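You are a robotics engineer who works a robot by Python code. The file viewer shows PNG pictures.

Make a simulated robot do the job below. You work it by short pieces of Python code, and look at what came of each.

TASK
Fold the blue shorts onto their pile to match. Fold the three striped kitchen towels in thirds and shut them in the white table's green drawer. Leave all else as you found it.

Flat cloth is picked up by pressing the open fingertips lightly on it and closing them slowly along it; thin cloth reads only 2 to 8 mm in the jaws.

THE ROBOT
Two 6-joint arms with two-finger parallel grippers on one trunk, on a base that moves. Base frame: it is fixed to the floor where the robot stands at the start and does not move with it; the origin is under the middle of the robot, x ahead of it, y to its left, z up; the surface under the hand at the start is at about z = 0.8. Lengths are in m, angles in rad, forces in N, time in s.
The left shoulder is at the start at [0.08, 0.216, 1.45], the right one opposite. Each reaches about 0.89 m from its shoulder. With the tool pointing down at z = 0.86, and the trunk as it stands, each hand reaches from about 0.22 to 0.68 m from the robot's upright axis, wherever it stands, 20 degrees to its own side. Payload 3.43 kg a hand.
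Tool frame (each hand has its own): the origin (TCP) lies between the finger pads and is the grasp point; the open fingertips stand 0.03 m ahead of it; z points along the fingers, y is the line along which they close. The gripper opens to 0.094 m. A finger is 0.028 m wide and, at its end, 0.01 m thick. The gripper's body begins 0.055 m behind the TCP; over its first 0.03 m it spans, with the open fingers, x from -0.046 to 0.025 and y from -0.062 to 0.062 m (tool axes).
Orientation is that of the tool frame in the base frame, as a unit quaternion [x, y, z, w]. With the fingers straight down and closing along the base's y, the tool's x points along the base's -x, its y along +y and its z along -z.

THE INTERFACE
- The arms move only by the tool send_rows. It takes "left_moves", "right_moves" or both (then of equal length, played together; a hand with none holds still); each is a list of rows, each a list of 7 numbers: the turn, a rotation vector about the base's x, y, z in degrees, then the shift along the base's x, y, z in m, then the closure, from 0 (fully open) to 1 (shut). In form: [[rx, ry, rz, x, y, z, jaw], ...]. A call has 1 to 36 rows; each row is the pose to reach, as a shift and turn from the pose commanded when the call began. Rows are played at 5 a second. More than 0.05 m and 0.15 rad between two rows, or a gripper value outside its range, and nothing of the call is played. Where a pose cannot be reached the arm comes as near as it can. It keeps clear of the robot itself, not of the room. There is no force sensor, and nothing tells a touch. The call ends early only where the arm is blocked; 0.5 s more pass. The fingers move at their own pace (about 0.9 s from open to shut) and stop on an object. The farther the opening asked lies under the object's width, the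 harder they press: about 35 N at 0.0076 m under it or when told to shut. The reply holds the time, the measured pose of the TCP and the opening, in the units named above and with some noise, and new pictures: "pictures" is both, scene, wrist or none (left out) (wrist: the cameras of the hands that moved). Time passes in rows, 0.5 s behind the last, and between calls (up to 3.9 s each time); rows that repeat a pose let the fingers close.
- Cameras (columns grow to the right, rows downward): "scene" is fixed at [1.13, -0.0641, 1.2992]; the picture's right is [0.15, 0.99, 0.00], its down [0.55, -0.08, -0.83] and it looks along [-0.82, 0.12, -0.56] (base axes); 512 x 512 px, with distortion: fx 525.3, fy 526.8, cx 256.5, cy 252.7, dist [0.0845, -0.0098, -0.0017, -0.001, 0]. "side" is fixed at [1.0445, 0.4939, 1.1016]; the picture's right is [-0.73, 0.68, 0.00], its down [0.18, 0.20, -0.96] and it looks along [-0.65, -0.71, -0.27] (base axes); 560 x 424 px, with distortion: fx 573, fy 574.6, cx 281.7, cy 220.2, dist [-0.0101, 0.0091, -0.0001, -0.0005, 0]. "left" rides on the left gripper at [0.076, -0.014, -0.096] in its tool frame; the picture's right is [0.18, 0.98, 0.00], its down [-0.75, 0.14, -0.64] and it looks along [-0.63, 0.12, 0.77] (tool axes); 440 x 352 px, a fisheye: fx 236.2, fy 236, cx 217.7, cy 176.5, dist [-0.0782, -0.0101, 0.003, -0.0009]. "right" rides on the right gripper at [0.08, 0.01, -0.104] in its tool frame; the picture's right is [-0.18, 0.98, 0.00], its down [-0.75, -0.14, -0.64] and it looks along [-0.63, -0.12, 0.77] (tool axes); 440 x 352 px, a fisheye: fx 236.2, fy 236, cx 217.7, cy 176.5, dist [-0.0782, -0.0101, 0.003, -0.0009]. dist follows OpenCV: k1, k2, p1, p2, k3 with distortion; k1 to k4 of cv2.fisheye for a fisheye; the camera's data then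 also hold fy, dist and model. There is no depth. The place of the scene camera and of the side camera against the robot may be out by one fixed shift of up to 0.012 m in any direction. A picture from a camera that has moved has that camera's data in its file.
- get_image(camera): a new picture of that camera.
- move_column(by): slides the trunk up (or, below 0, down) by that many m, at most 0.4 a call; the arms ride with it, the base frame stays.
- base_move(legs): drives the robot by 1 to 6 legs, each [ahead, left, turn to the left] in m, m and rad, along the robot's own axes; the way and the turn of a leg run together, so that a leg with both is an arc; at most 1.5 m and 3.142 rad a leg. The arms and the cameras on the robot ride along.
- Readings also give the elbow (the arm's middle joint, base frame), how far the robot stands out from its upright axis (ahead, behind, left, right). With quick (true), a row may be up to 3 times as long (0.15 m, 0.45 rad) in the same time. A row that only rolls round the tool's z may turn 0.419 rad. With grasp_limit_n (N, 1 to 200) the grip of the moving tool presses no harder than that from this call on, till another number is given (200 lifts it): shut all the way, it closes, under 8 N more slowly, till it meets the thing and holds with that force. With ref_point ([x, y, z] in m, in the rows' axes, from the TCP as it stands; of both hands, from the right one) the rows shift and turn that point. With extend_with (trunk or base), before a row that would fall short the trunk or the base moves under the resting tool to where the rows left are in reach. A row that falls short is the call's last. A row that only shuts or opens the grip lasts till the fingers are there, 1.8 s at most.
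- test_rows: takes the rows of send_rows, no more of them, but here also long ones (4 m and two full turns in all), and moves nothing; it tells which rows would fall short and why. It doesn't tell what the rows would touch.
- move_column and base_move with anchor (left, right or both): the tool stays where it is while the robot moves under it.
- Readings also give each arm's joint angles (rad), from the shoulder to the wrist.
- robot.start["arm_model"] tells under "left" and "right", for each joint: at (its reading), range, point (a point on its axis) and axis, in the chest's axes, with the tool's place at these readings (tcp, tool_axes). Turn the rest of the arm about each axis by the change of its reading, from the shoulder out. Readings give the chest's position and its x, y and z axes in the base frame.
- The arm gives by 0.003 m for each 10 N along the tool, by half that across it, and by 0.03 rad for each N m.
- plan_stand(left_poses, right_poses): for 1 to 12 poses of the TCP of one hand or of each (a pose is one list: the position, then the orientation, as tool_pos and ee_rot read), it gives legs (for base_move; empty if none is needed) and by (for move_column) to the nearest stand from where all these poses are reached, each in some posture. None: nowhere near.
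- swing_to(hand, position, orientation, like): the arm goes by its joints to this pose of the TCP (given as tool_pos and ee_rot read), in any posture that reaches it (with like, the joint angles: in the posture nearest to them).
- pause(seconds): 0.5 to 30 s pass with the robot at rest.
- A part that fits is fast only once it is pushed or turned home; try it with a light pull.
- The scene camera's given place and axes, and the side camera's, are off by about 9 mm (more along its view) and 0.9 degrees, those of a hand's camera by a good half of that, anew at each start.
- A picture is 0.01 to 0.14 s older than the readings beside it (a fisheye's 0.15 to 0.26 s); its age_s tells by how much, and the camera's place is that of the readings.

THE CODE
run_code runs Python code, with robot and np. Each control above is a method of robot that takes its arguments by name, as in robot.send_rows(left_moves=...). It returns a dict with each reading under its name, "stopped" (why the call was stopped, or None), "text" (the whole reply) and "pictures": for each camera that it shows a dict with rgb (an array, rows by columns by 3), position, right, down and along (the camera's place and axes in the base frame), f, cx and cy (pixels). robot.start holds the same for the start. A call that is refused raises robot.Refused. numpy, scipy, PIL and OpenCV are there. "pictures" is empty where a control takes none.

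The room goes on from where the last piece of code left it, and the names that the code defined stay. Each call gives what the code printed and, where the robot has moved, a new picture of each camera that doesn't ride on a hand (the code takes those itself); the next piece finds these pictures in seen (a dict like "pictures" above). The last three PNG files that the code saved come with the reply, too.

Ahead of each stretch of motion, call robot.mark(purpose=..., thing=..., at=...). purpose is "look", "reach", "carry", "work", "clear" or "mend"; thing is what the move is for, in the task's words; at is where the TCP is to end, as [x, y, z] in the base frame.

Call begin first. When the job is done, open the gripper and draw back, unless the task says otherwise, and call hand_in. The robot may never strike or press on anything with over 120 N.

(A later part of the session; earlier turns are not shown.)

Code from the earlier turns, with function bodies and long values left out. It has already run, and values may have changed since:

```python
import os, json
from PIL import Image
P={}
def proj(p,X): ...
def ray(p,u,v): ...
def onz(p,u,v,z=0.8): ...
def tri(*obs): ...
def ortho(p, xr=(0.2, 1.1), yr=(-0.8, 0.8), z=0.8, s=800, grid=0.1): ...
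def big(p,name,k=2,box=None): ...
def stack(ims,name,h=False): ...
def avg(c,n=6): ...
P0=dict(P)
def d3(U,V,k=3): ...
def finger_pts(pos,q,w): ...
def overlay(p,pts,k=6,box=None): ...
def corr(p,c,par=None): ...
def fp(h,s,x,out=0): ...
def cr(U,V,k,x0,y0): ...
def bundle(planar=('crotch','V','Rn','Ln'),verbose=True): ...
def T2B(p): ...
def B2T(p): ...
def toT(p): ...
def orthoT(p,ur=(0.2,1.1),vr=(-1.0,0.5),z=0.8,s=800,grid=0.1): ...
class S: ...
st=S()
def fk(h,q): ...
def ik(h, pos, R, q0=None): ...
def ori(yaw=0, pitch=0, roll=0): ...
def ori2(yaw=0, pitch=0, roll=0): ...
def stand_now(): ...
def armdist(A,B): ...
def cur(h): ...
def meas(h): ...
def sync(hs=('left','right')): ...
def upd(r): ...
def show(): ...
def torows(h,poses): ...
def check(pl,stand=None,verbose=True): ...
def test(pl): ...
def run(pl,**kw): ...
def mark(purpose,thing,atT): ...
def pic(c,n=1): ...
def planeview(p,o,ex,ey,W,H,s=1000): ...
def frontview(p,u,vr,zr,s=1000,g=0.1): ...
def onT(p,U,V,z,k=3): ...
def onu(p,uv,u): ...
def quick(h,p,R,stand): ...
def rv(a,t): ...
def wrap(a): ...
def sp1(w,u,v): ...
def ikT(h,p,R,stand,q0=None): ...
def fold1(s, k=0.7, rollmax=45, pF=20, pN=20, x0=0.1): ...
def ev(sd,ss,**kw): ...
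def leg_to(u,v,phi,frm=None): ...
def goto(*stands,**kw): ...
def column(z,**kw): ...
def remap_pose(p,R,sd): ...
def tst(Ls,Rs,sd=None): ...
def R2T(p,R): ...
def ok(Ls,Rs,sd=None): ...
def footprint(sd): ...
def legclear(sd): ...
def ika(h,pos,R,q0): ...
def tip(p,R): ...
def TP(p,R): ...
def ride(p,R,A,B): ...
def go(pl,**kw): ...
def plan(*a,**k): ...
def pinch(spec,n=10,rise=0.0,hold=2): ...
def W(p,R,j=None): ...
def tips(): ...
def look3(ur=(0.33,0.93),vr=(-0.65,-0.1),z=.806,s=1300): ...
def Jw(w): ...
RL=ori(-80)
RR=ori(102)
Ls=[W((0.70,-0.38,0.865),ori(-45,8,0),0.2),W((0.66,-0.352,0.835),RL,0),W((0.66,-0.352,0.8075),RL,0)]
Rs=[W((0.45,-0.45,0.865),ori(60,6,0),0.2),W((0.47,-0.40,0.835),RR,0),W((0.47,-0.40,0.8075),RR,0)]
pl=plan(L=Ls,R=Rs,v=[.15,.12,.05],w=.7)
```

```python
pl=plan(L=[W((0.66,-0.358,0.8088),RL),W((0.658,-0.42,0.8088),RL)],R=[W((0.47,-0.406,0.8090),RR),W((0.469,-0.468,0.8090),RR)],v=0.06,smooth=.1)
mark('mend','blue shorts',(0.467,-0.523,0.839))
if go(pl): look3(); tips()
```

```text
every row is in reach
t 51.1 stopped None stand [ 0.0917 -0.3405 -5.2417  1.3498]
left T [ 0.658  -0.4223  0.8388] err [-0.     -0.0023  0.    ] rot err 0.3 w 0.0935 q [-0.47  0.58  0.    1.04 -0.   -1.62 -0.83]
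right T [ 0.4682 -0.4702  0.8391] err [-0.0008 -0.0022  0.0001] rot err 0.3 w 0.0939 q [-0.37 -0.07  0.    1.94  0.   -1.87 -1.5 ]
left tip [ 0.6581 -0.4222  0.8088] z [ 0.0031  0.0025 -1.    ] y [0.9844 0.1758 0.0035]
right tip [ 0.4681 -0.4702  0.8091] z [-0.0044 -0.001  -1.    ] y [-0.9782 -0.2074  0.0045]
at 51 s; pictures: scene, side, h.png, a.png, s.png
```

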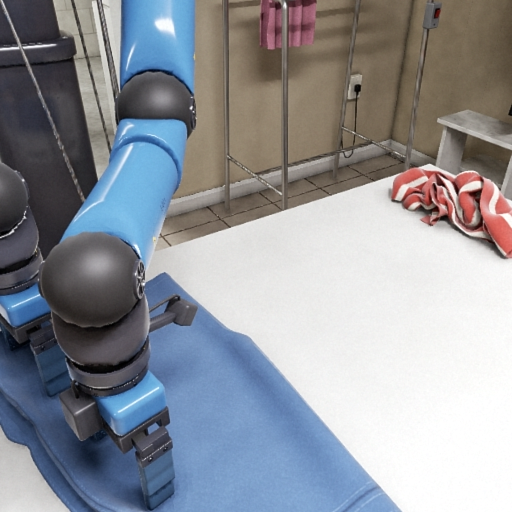

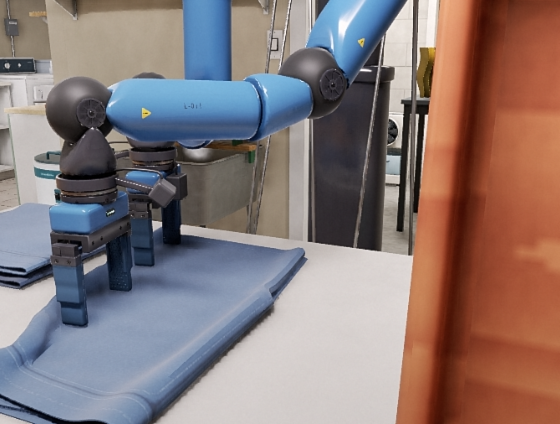

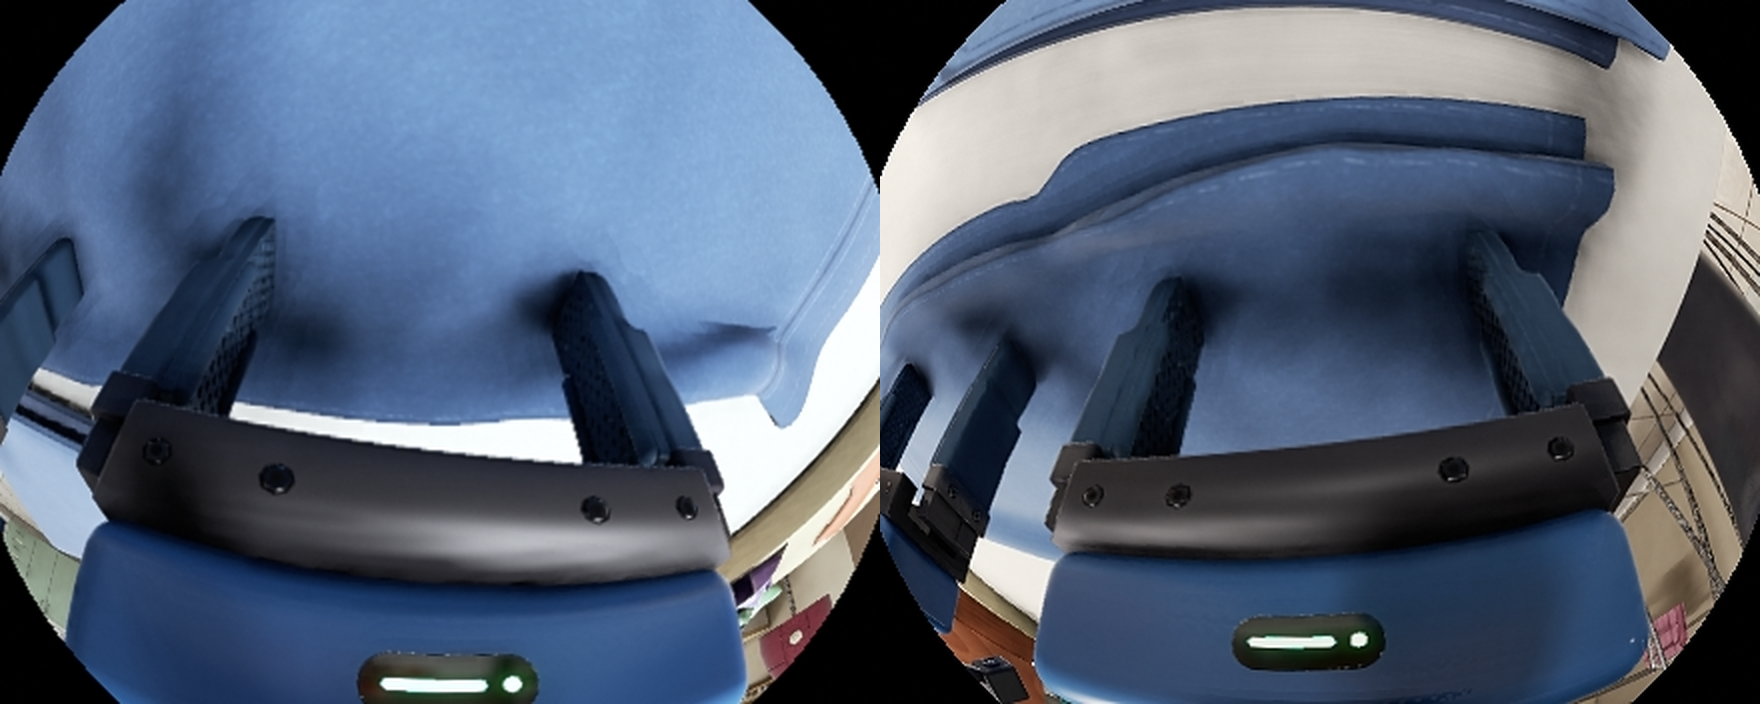

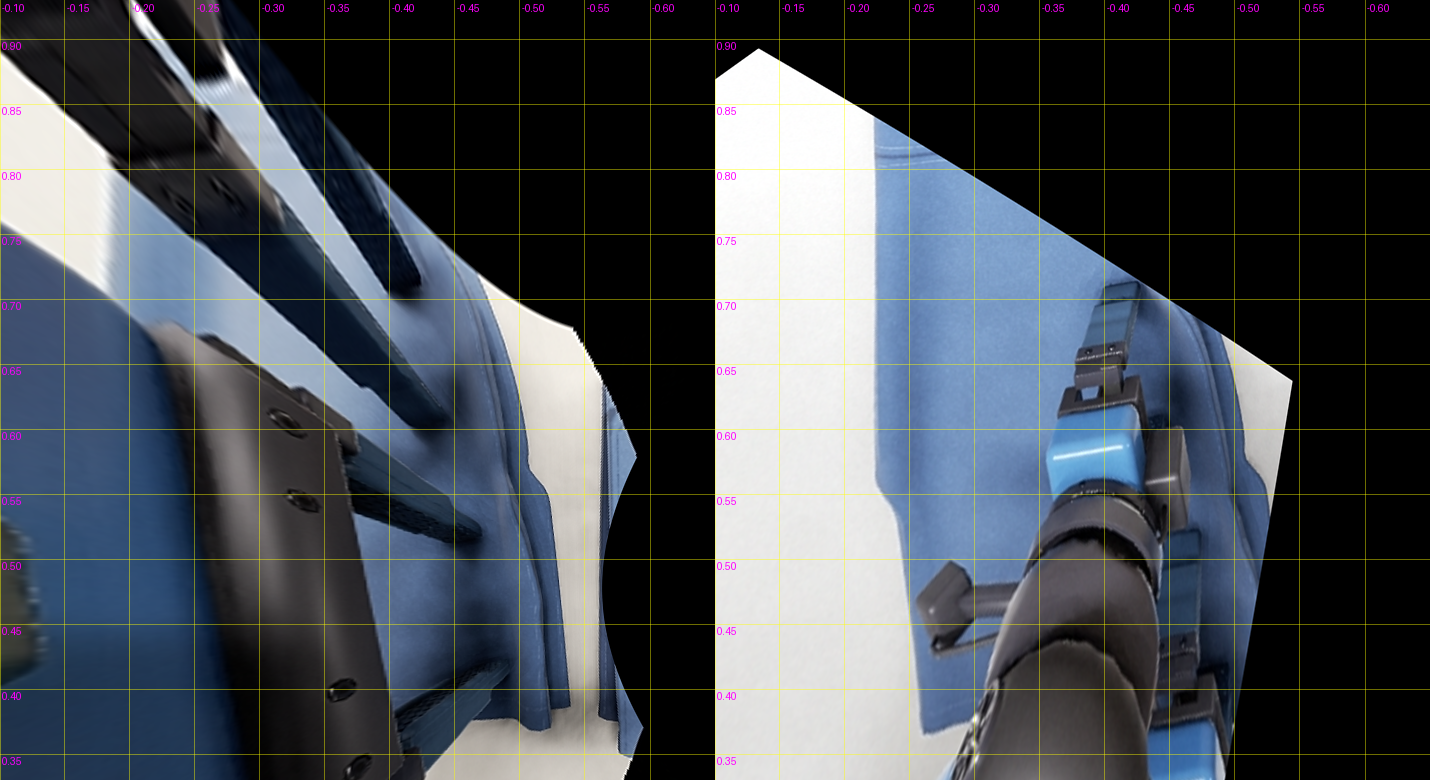

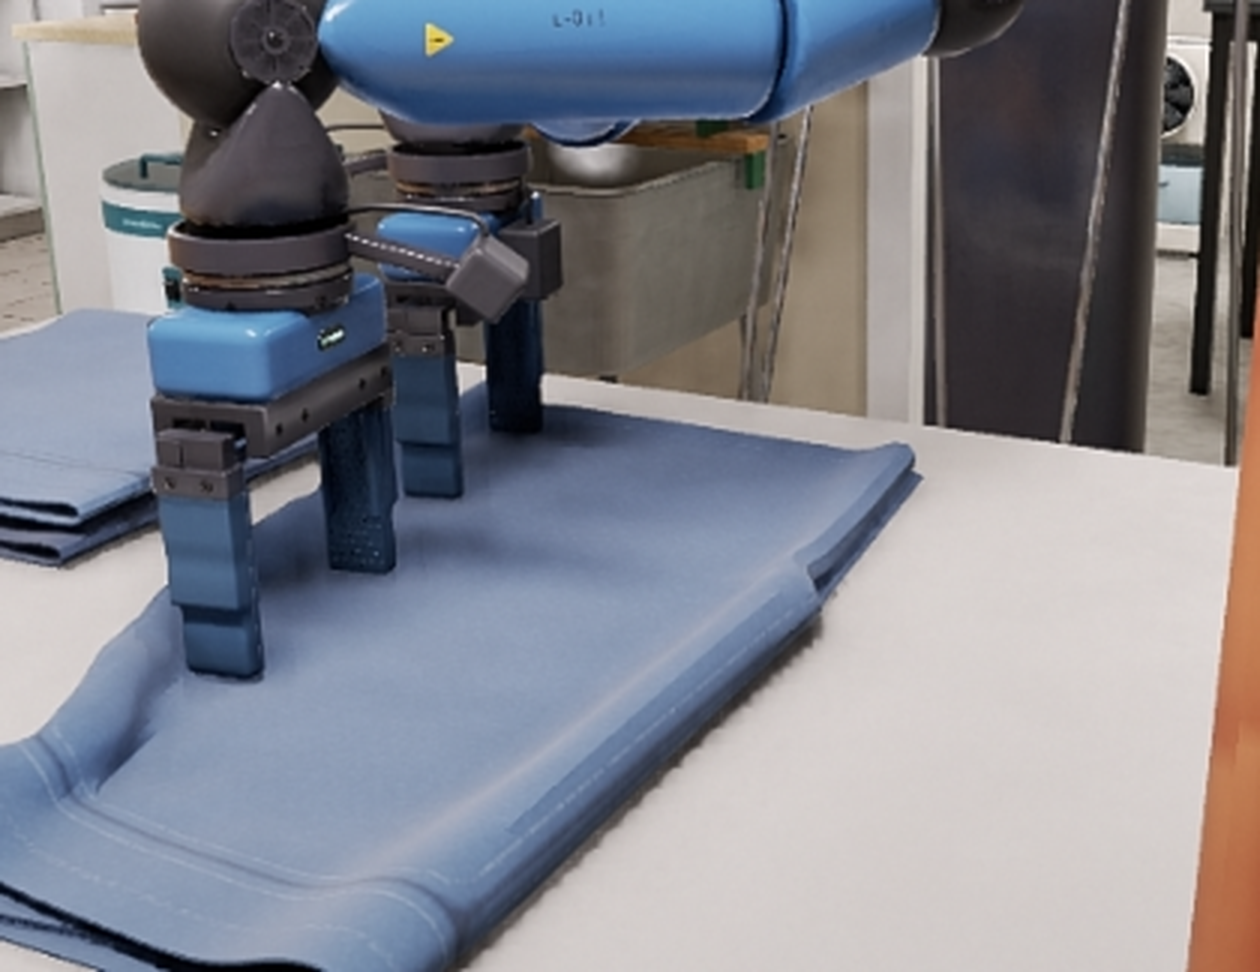

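```python
pl=plan(L=[W((0.657,-0.462,0.8095),RL),W((0.655,-0.465,0.835),RL),W((0.63,-0.36,0.875),ori(-86)),W((0.615,-0.262,0.875),ori(-90))],
        R=[W((0.468,-0.508,0.8095),RR),W((0.468,-0.512,0.835),RR),W((0.52,-0.51,0.872),ori(96)),W((0.60,-0.485,0.875),ori(90))],v=[0.06,.08,.15,.15],smooth=.15)
check(pl); mark('reach','blue shorts',(0.61,-0.48,0.836))
if go(pl):
    sync(); look3((0.33,0.93),(-0.92,-0.15),.81,1100); tips()
```

```text
rows 15 ik err [0.0015 0.0104] at [14 10] arm dist 0.141 at 0 elbow z 0.986 dq 0.13 
  end q {'left': array([-0.2 ,  0.29,  0.  ,  1.71,  0.  , -1.99, -1.28]), 'right': array([-0.26,  0.32,  0.  ,  1.66, -0.  , -1.98, -1.4 ])}
right hand would fall short: row 9, 10, 11, 12 (row 9: joint 5 at its end (1 is at the shoulder); short by 0.006 m and 0.017 rad; the last pose is in reach with the trunk moved by 0.05 m; with extend_with the robot looks for a place from which the rows are in reach)
rows 15 ik err [0.0015 0.0104] at [14 10] arm dist 0.141 at 0 elbow z 0.986 dq 0.13 
  end q {'left': array([-0.2 ,  0.29,  0.  ,  1.71,  0.  , -1.99, -1.28]), 'right': array([-0.26,  0.32,  0.  ,  1.66, -0.  , -1.98, -1.4 ])}
NOT RUN
at 51 s; pictures: scene, side
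```

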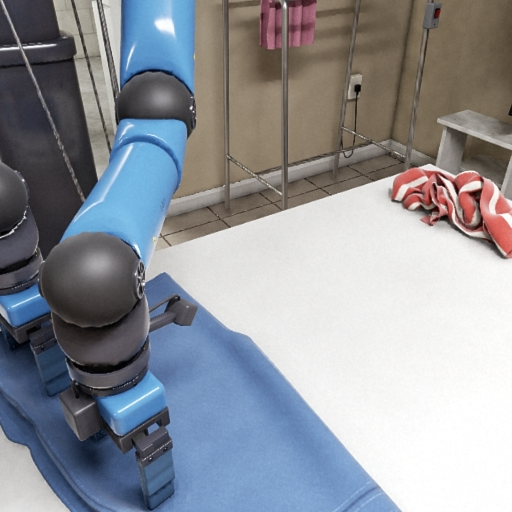

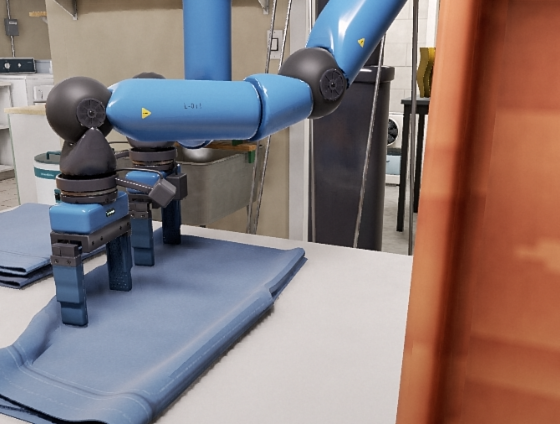

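```python
print(sorted(os.listdir('pics'))[-12:])
HIST=[]
_pic=pic
def pic(c,n=1):
    p=_pic(c,n); p['t']=st.r['clock']; HIST.append(p); return p
pl=plan(L=[W((0.657,-0.462,0.8095),RL),W((0.655,-0.465,0.835),RL),W((0.635,-0.36,0.855),ori(-86)),W((0.615,-0.262,0.855),ori(-90))],
        R=[W((0.468,-0.508,0.8095),RR),W((0.468,-0.512,0.835),RR),W((0.52,-0.51,0.85),ori(96,3)),W((0.605,-0.485,0.855),ori(90))],v=[0.06,.08,.15,.15],smooth=.15)
check(pl); mark('reach','blue shorts',(0.61,-0.48,0.836))
if go(pl):
    sync(); look3((0.33,0.93),(-0.92,-0.15),.81,1100); tips()
```

```text
['272_scene.json', '272_scene.png', '273_scene.json', '273_scene.png', '274_scene.json', '274_scene.png', '274_side.json', '274_side.png', '276_scene.json', '276_scene.png', '276_side.json', '276_side.png']
rows 15 ik err [0. 0.] at [0 0] arm dist 0.141 at 0 elbow z 0.986 dq 0.12 
  end q {'left': array([-0.2 ,  0.27,  0.  ,  1.66,  0.  , -1.94, -1.28]), 'right': array([-0.26,  0.32,  0.  ,  1.6 , -0.  , -1.92, -1.4 ])}
every row is in reach
t 54.7 stopped None stand [ 0.0917 -0.3405 -5.2417  1.3498]
left T [ 0.6153 -0.2639  0.8851] err [ 0.0003 -0.0019  0.0001] rot err 0.2 w 0.0935 q [-0.22  0.27  0.    1.67 -0.   -1.94 -1.26]
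right T [ 0.604  -0.487   0.8856] err [-0.001  -0.002   0.0006] rot err 0.3 w 0.0939 q [-0.26  0.31  0.    1.61 -0.   -1.92 -1.41]
left tip [ 0.6153 -0.2639  0.8551] z [ 0.0017  0.0011 -1.    ] y [ 1.     -0.0028  0.0017]
right tip [ 0.604  -0.4871  0.8556] z [-0.0022 -0.0039 -1.    ] y [-1.      0.0028  0.0022]
at 55 s; pictures: scene, side, h.png, a.png, s.png
```

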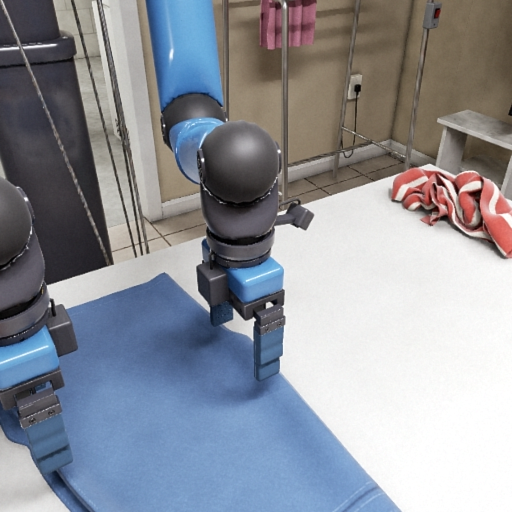

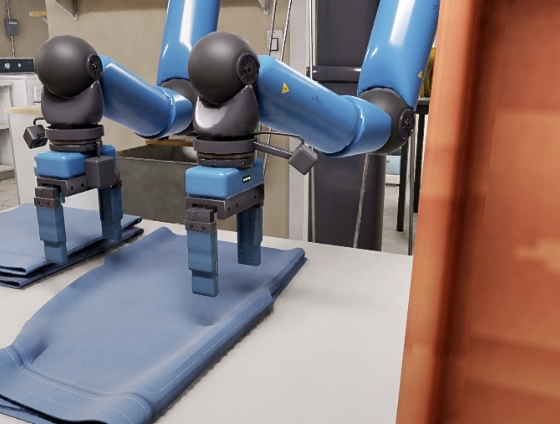

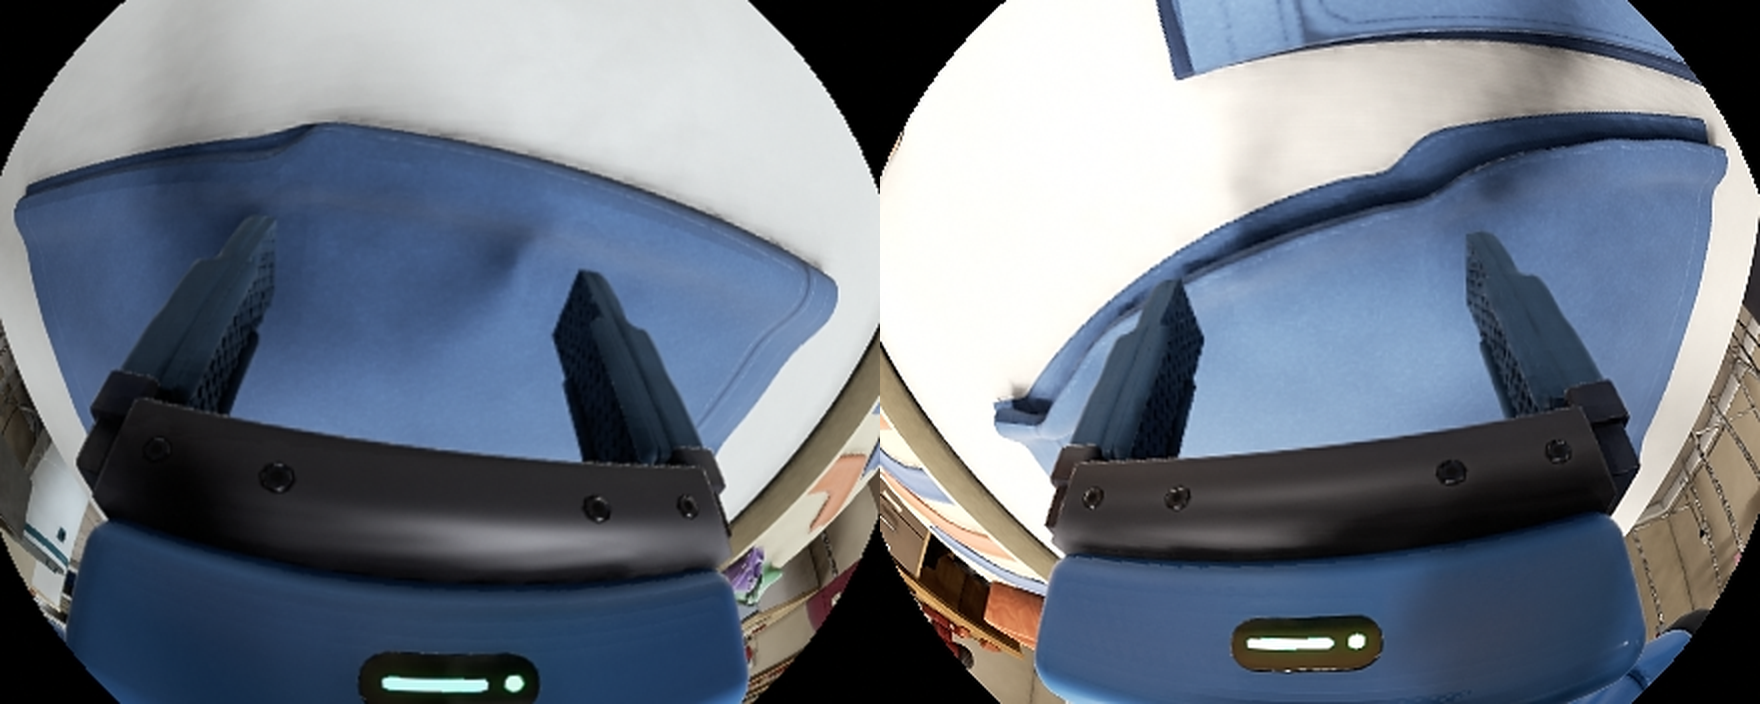

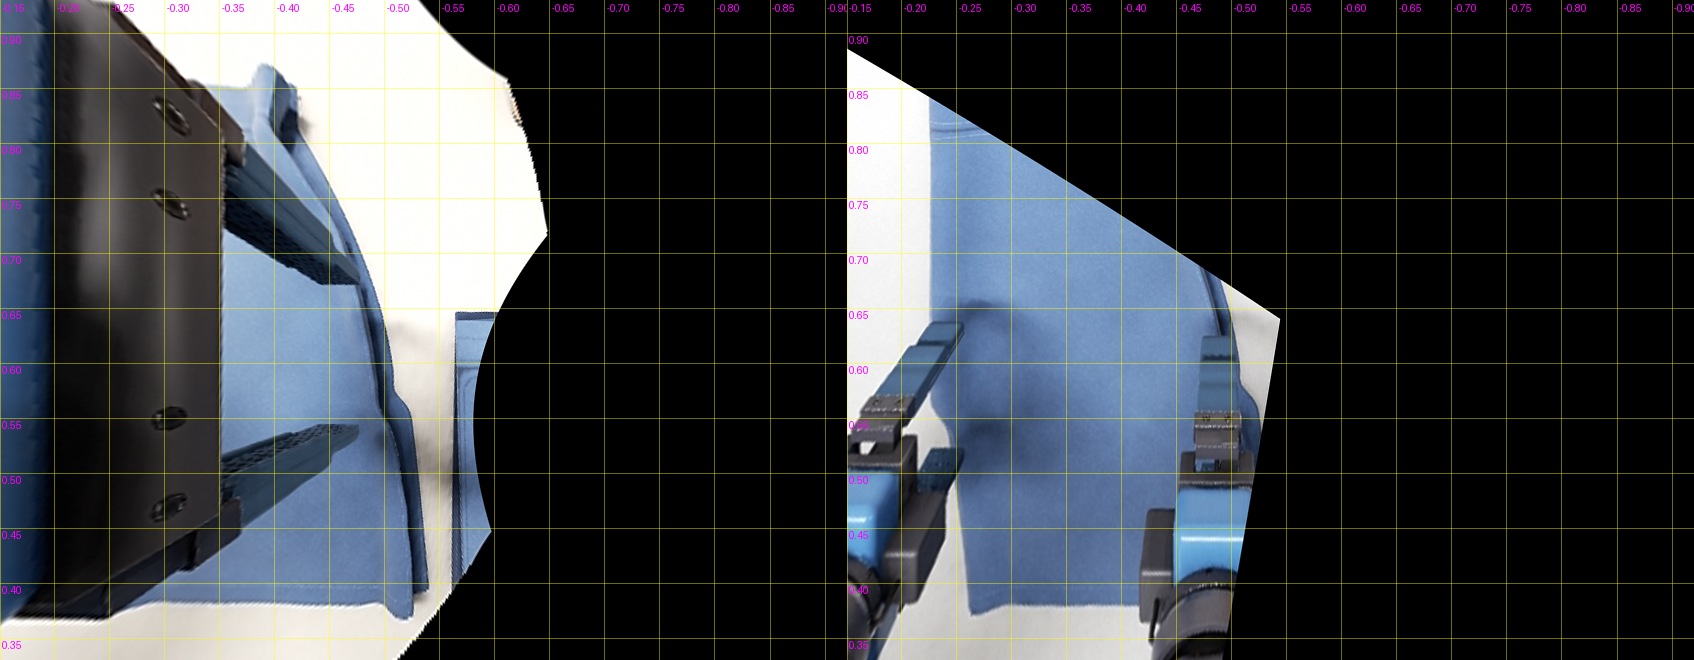

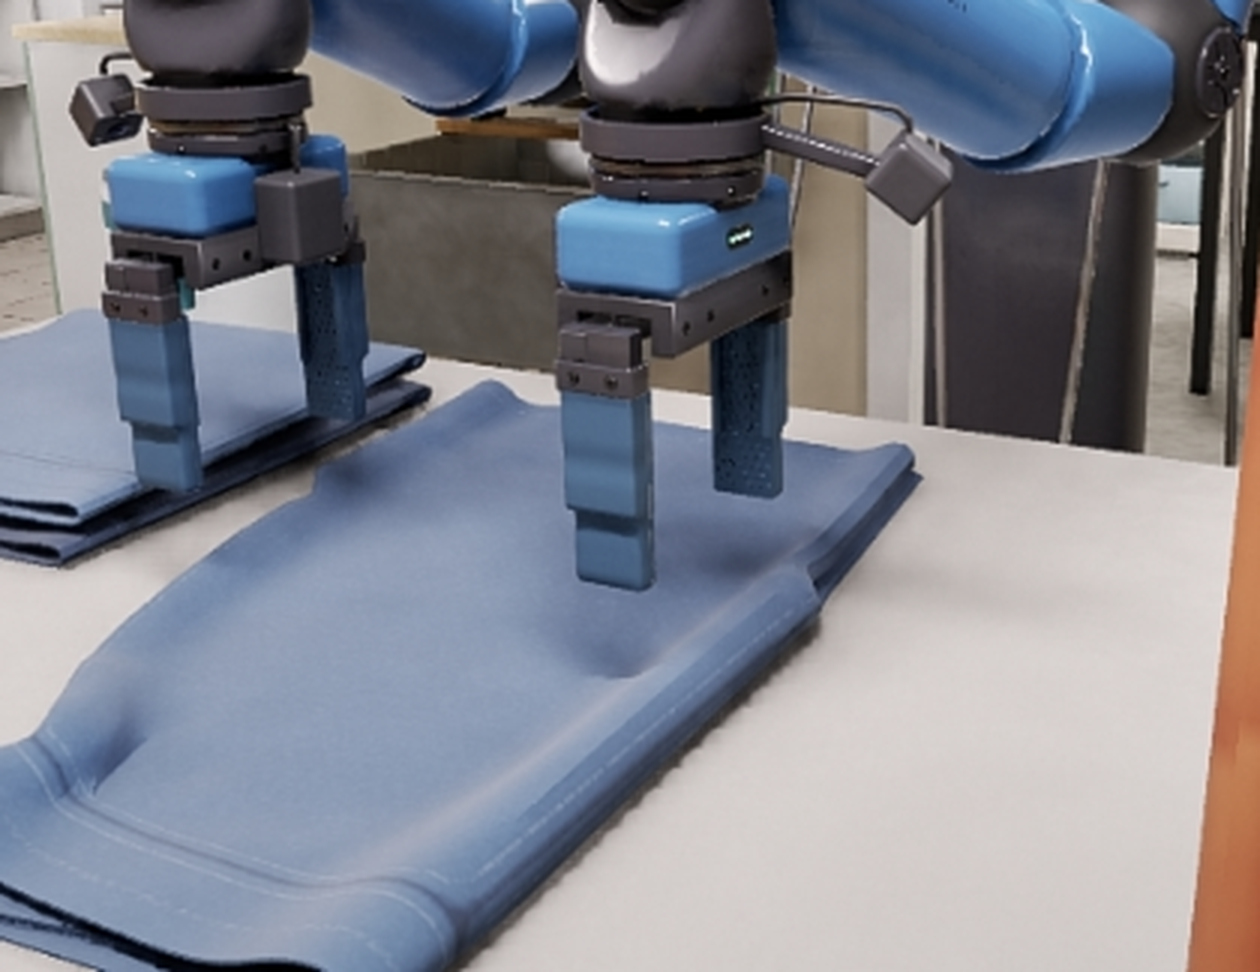

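```python
fs=sorted([f for f in os.listdir('pics') if f.endswith('right.json')],key=lambda f:int(f.split('_')[0]))
print(open('pics/'+fs[-1]).read())
def loadpic(f):
    d=json.load(open('pics/'+f)); p={k:(np.array(v) if isinstance(v,list) else v) for k,v in d.items()}; p['rgb']=np.array(Image.open('pics/'+f.replace('.json','.png')).convert('RGB')); return p
for f in fs[-10:]:
    d=json.load(open('pics/'+f)); print(f,B2T(d['position']) if 'position' in d else d.keys())
```

```text
{"position": [0.7676, -0.2895, 0.9892], "right": [-0.9769, -0.2136, 0.0006], "down": [-0.1637, 0.7505, 0.6403], "along": [-0.1372, 0.6254, -0.7681], "f": 236.2, "cx": 217.7, "cy": 176.5, "fy": 236.0, "dist": [-0.0782, -0.0101, 0.003, -0.0009], "model": "fisheye", "age_s": 0.23}
232_right.json [ 0.3196 -0.5299  0.9246]
233_right.json [ 0.3196 -0.5299  0.9246]
243_right.json [ 0.3207 -0.5223  0.9924]
244_right.json [ 0.3207 -0.5223  0.9924]
255_right.json [ 0.4768 -0.4803  0.9417]
256_right.json [ 0.4768 -0.4803  0.9417]
266_right.json [ 0.4748 -0.5495  0.9425]
267_right.json [ 0.4748 -0.5495  0.9425]
279_right.json [ 0.5934 -0.5664  0.9892]
280_right.json [ 0.5934 -0.5664  0.9892]
at 55 s; pictures: none, as the robot has not moved
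```

```python
pp=corr(loadpic('244_right.json'),'right'); p0r=corr(P0['right'],'right')
stack([orthoT(pp,(0.3,0.75),(-0.95,-0.5),.826,1800,.05),orthoT(p0r,(0.3,0.75),(-0.95,-0.5),.826,1800,.05)],'a.png',True)
big(pp,'b.png',6,(0,40,240,250))
for a,b in [((540,183),(1215-880,108)),((183,688),(889-880,231)),((1180,803),None)]:
    if b: Xp,e=tri((p0r,*cr(*a,6,0,70)),(pp,*d3(*b,2))); print(B2T(Xp),e)
```

```text
[ 0.3713 -0.574   0.827 ] [0.0008, 0.0008]
[ 0.3702 -0.835   0.8283] [0.0001, 0.0001]
at 55 s; pictures: a.png, b.png
```

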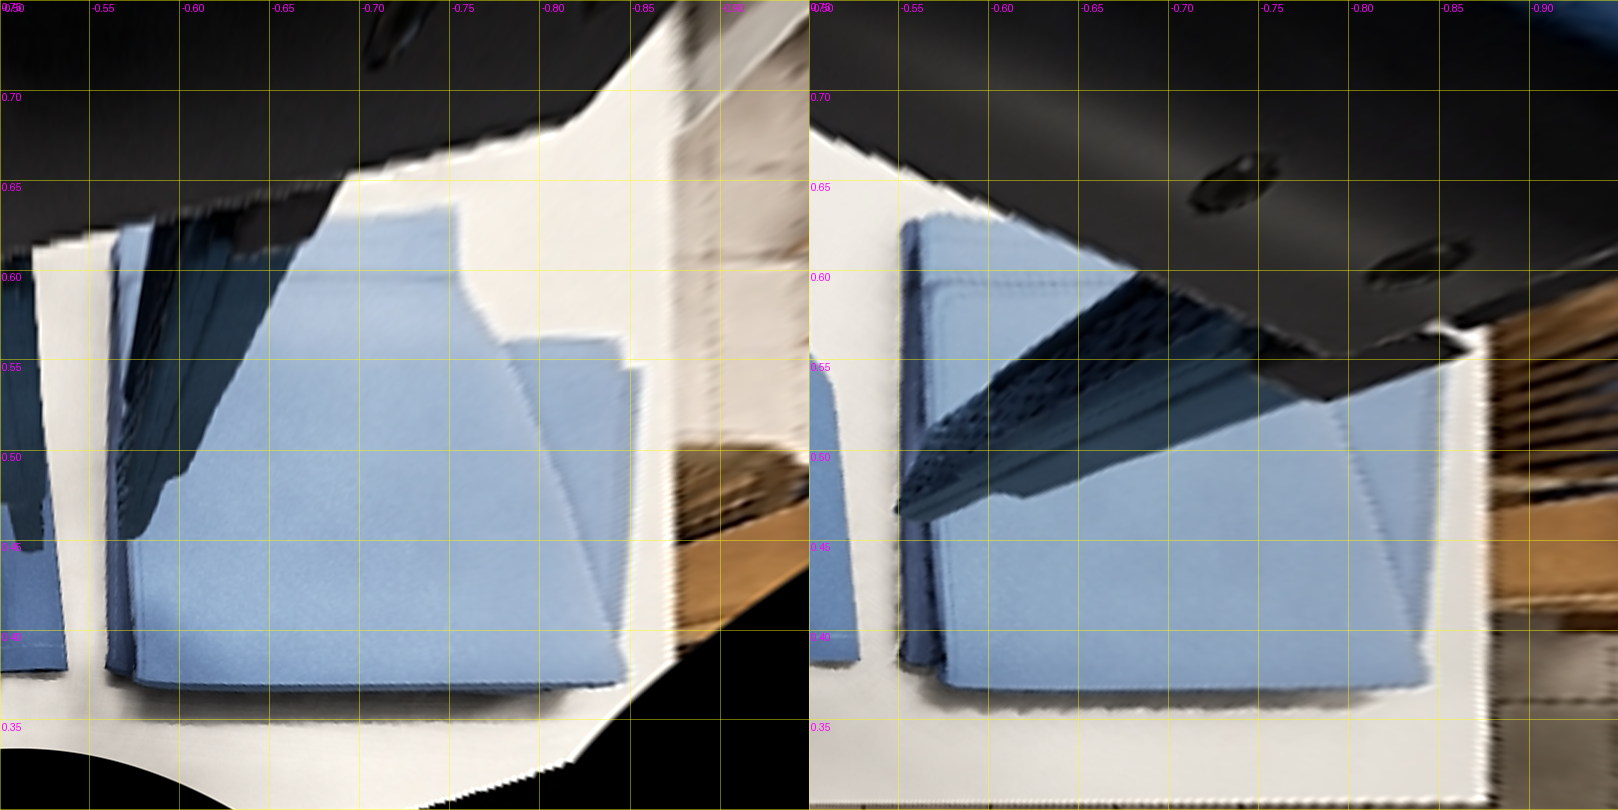

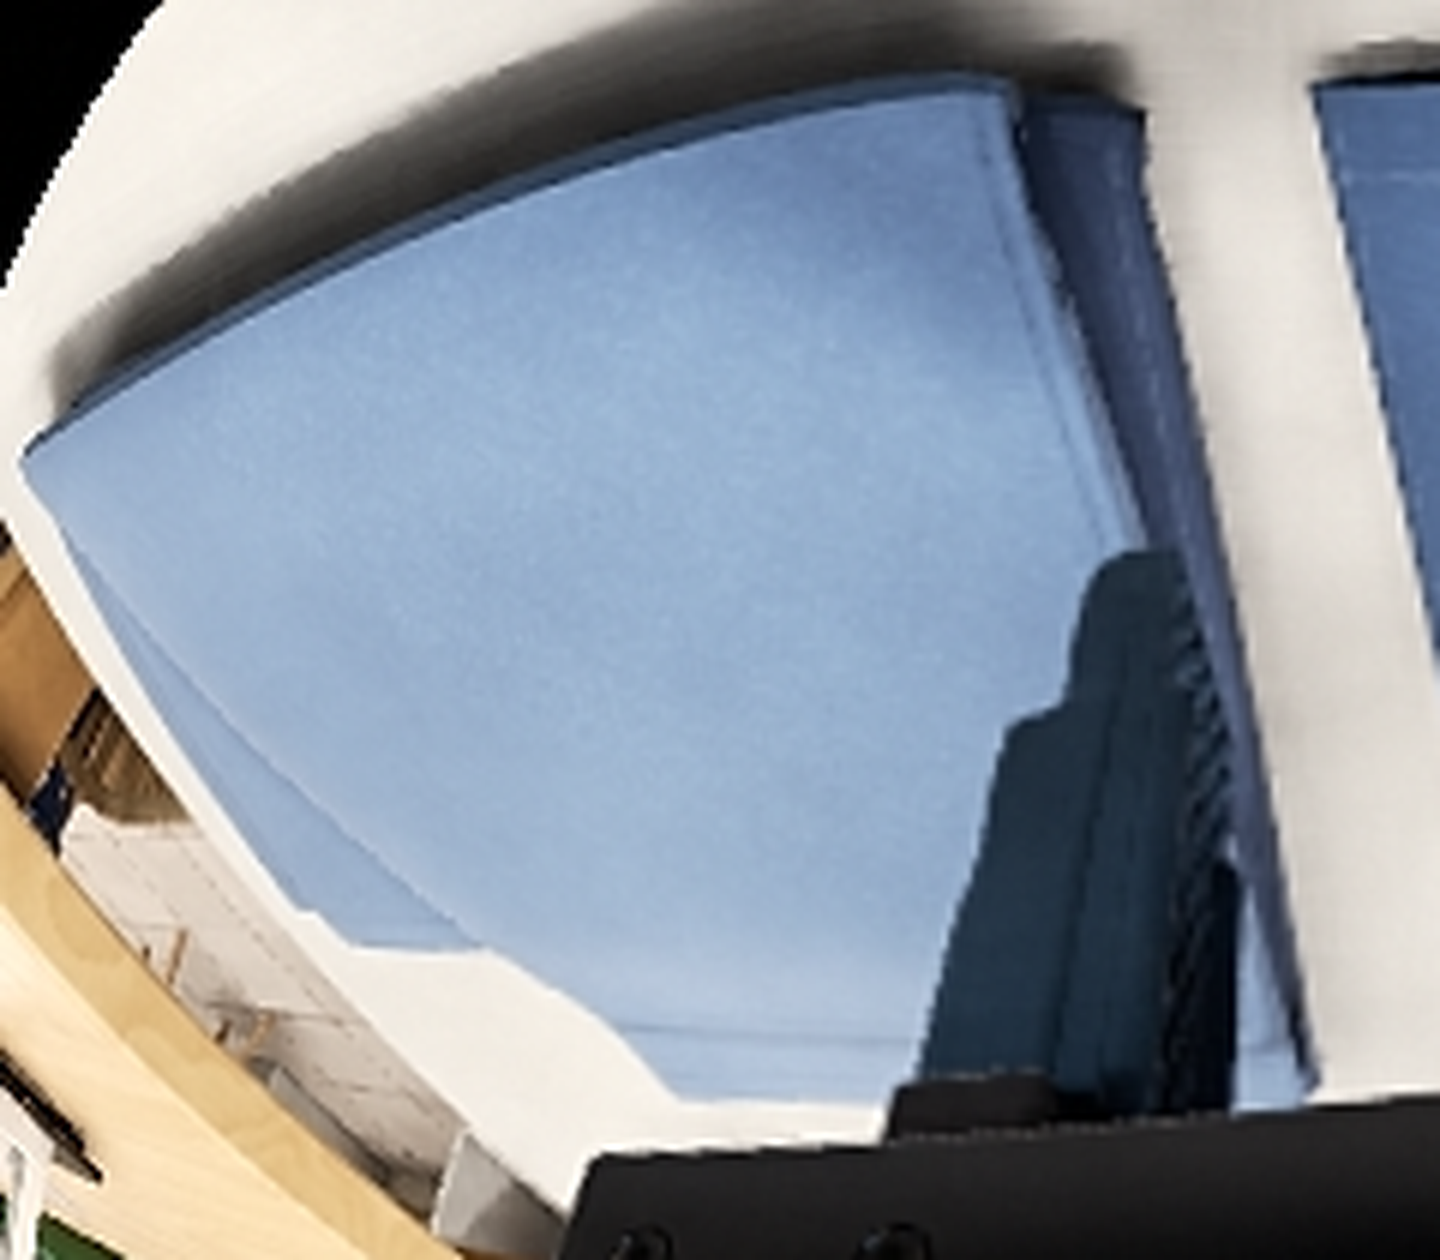

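```python
pl=plan(L=[W((0.593,-0.264,0.825),ori(-90),Jw(.08)),W((0.592,-0.264,0.8052),ori(-90))],R=[W((0.593,-0.468,0.825),ori(90),Jw(.08)),W((0.592,-0.467,0.8052),ori(90))],v=[.09,.05],smooth=.12)
mark('reach','blue shorts',(0.592,-0.467,0.836))
if go(pl): tips()
```

```text
every row is in reach
t 56.3 stopped None stand [ 0.0917 -0.3406 -5.2417  1.3499]
left T [ 0.5914 -0.2646  0.8359] err [-0.0006 -0.0006  0.0007] rot err 0.2 w 0.0794 q [-0.23  0.18  0.    1.63 -0.   -1.81 -1.24]
right T [ 0.5923 -0.4673  0.8361] err [ 0.0003 -0.0003  0.0009] rot err 0.3 w 0.0802 q [-0.3   0.26  0.    1.52  0.   -1.78 -1.36]
left tip [ 0.5915 -0.2645  0.8059] z [ 0.0017  0.0011 -1.    ] y [ 1.     -0.0028  0.0017]
right tip [ 0.5923 -0.4672  0.8061] z [ 0.0022  0.0039 -1.    ] y [-1.      0.     -0.0022]
at 56 s; pictures: scene, side
```

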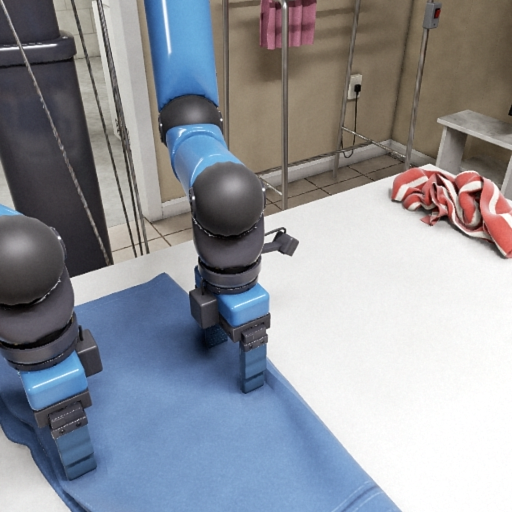

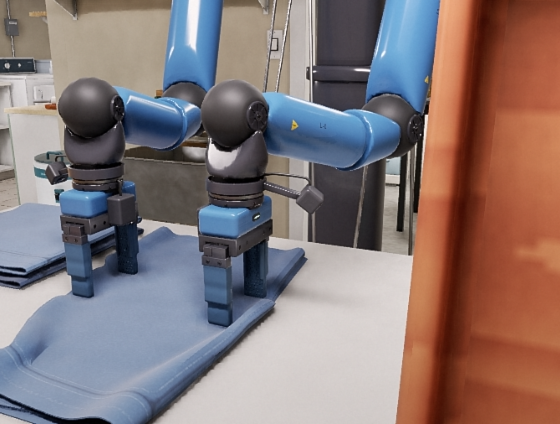

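```python
def pinch2(hands,n=12,press=0.0015,rise=0.004,shift=None,hold=2):
    pl={}
    for h in hands:
        p,R=cur(h); j0=st.jaw[h]; d=np.zeros(3) if not shift or h not in shift else np.array(shift[h]); rows=[(p-[0,0,press],R,j0)] if press else []
        for i in range(1,n+1+hold):
            s=min(1,i/n); rows.append((p+d*s+[0,0,-press+rise*np.clip((i-n+1)/(hold+1),0,1)],R,j0+(1-j0)*s))
        pl[h]=rows
    return pl
mark('work','blue shorts',(0.592,-0.467,0.838))
if go(pinch2(['left','right'])): look3((0.33,0.93),(-0.65,-0.1),.81); tips()
```

```text
every row is in reach
t 61.6 stopped None stand [ 0.0917 -0.3405 -5.2417  1.3497]
left T [ 0.5913 -0.2646  0.8381] err [-0.0007 -0.0006  0.0004] rot err 0.2 w 0.0106 q [-0.23  0.18  0.    1.64  0.   -1.82 -1.25]
right T [ 0.5924 -0.4656  0.8403] err [0.0004 0.0014 0.0026] rot err 0.1 w 0.008 q [-0.3   0.26  0.    1.53  0.   -1.8  -1.36]
left tip [ 0.5913 -0.2647  0.8081] z [ 0.0011 -0.0017 -1.    ] y [ 1.     -0.0028  0.0011]
right tip [ 0.5925 -0.4656  0.8103] z [ 0.0017  0.0011 -1.    ] y [-1.     -0.0016 -0.0017]
at 62 s; pictures: scene, side, h.png, a.png, s.png
```

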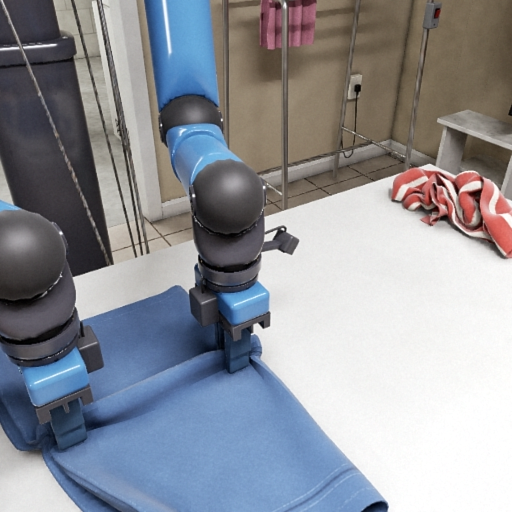

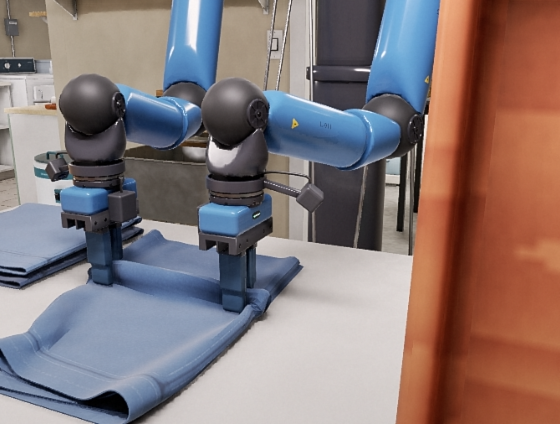

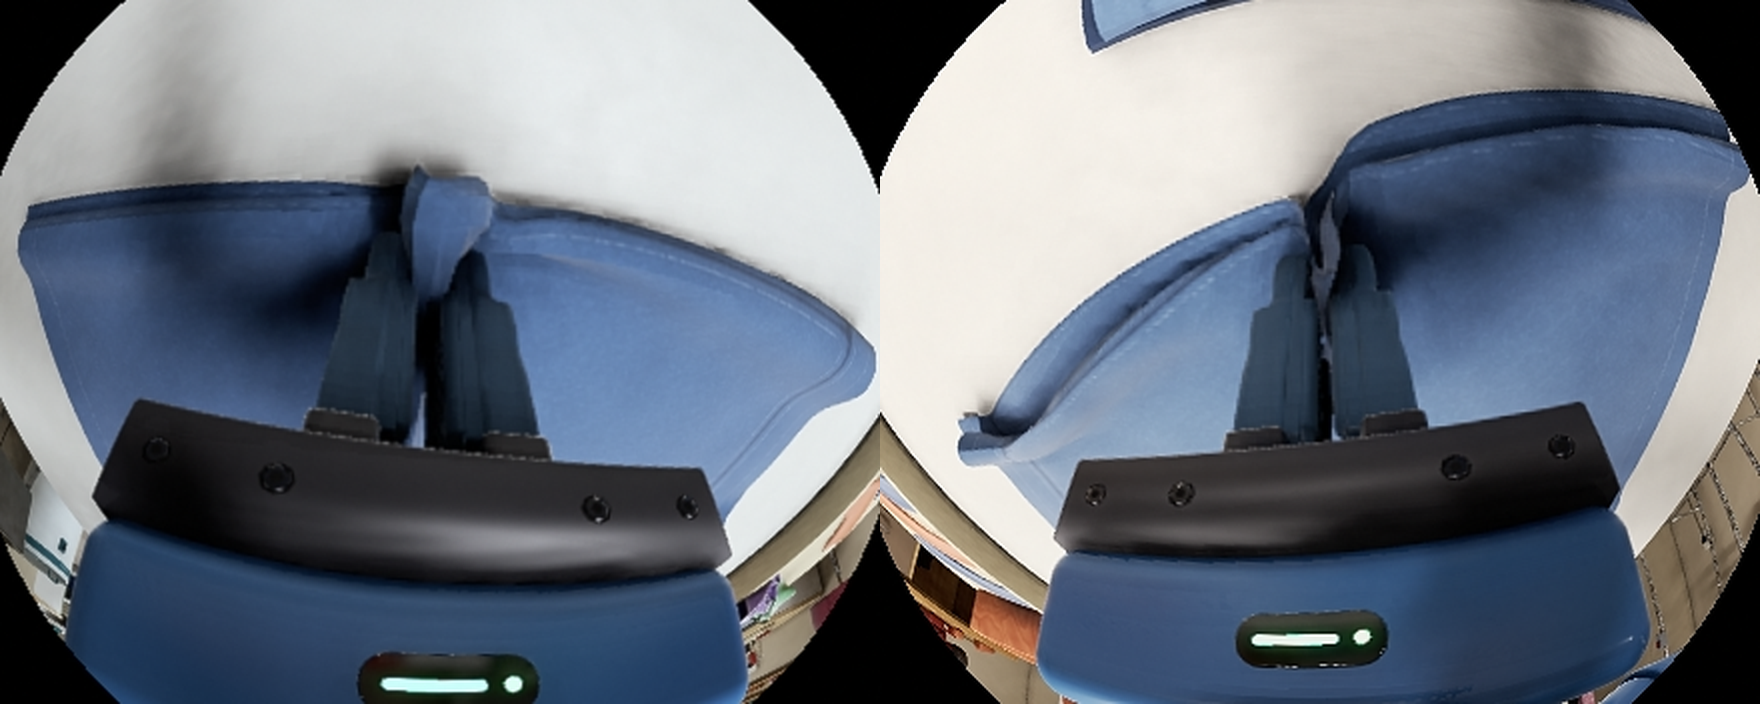

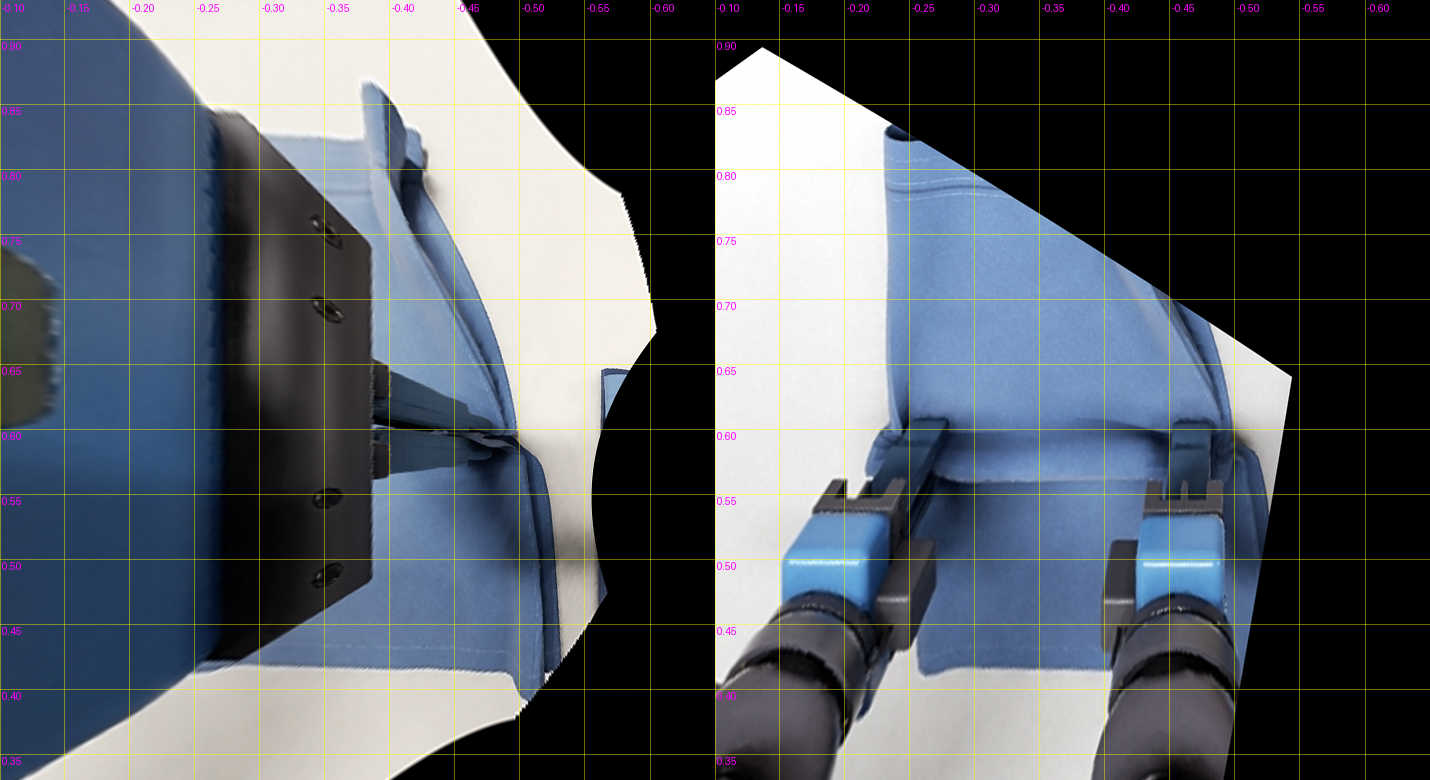

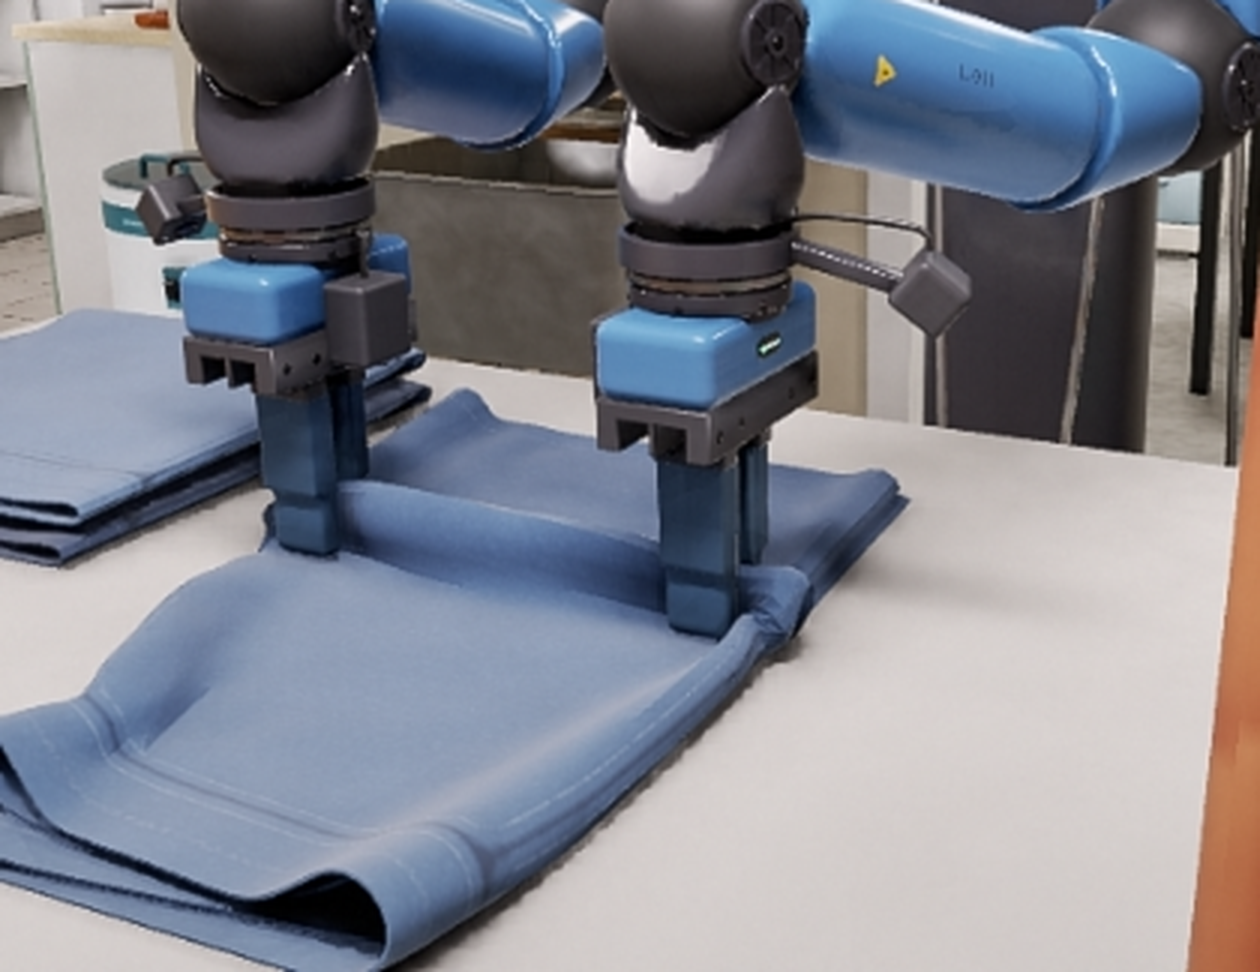

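```python
for uv in [(155,222),(285,210),(226,203),(20,283),(400,155)]: print(uv,B2T(onz(P['scene'],*uv,0.0)))
pl=plan(L=[W((0.592,-0.264,0.85),ori(-90,2)),W((0.595,-0.264,0.915),ori(-90,14))],R=[W((0.592,-0.467,0.85),ori(90,2)),W((0.595,-0.467,0.915),ori(90,14))],v=.1)
mark('carry','blue shorts',(0.39,-0.805,0.86))
if go(pl): look3((0.33,0.93),(-0.65,-0.1),.81); tips()
```

```text
(155, 222) [-1.0809  0.2399  0.    ]
(285, 210) [-0.85    0.8329  0.    ]
(226, 203) [-1.0666  0.6185  0.    ]
(20, 283) [-0.9194 -0.3971  0.    ]
(400, 155) [-1.0278  1.7814  0.    ]
every row is in reach
t 63.7 stopped None stand [ 0.0917 -0.3405 -5.2417  1.3498]
left T [ 0.5872 -0.2643  0.9441] err [-0.0005 -0.0003 -0.    ] rot err 0.1 w 0.0106 q [-0.28  0.13  0.    2.03 -0.09 -1.94 -1.24]
right T [ 0.5876 -0.4668  0.9436] err [-0.0001  0.0002 -0.0005] rot err 0.5 w 0.0072 q [-0.33  0.2   0.    1.94 -0.05 -1.91 -1.36]
left tip [ 0.5944 -0.2643  0.915 ] z [ 0.2407 -0.0001 -0.9706] y [0.9706 0.0017 0.2407]
right tip [ 0.5947 -0.4666  0.9144] z [ 0.2358  0.0041 -0.9718] y [-0.9718 -0.004  -0.2358]
at 64 s; pictures: scene, side, h.png, a.png, s.png
```

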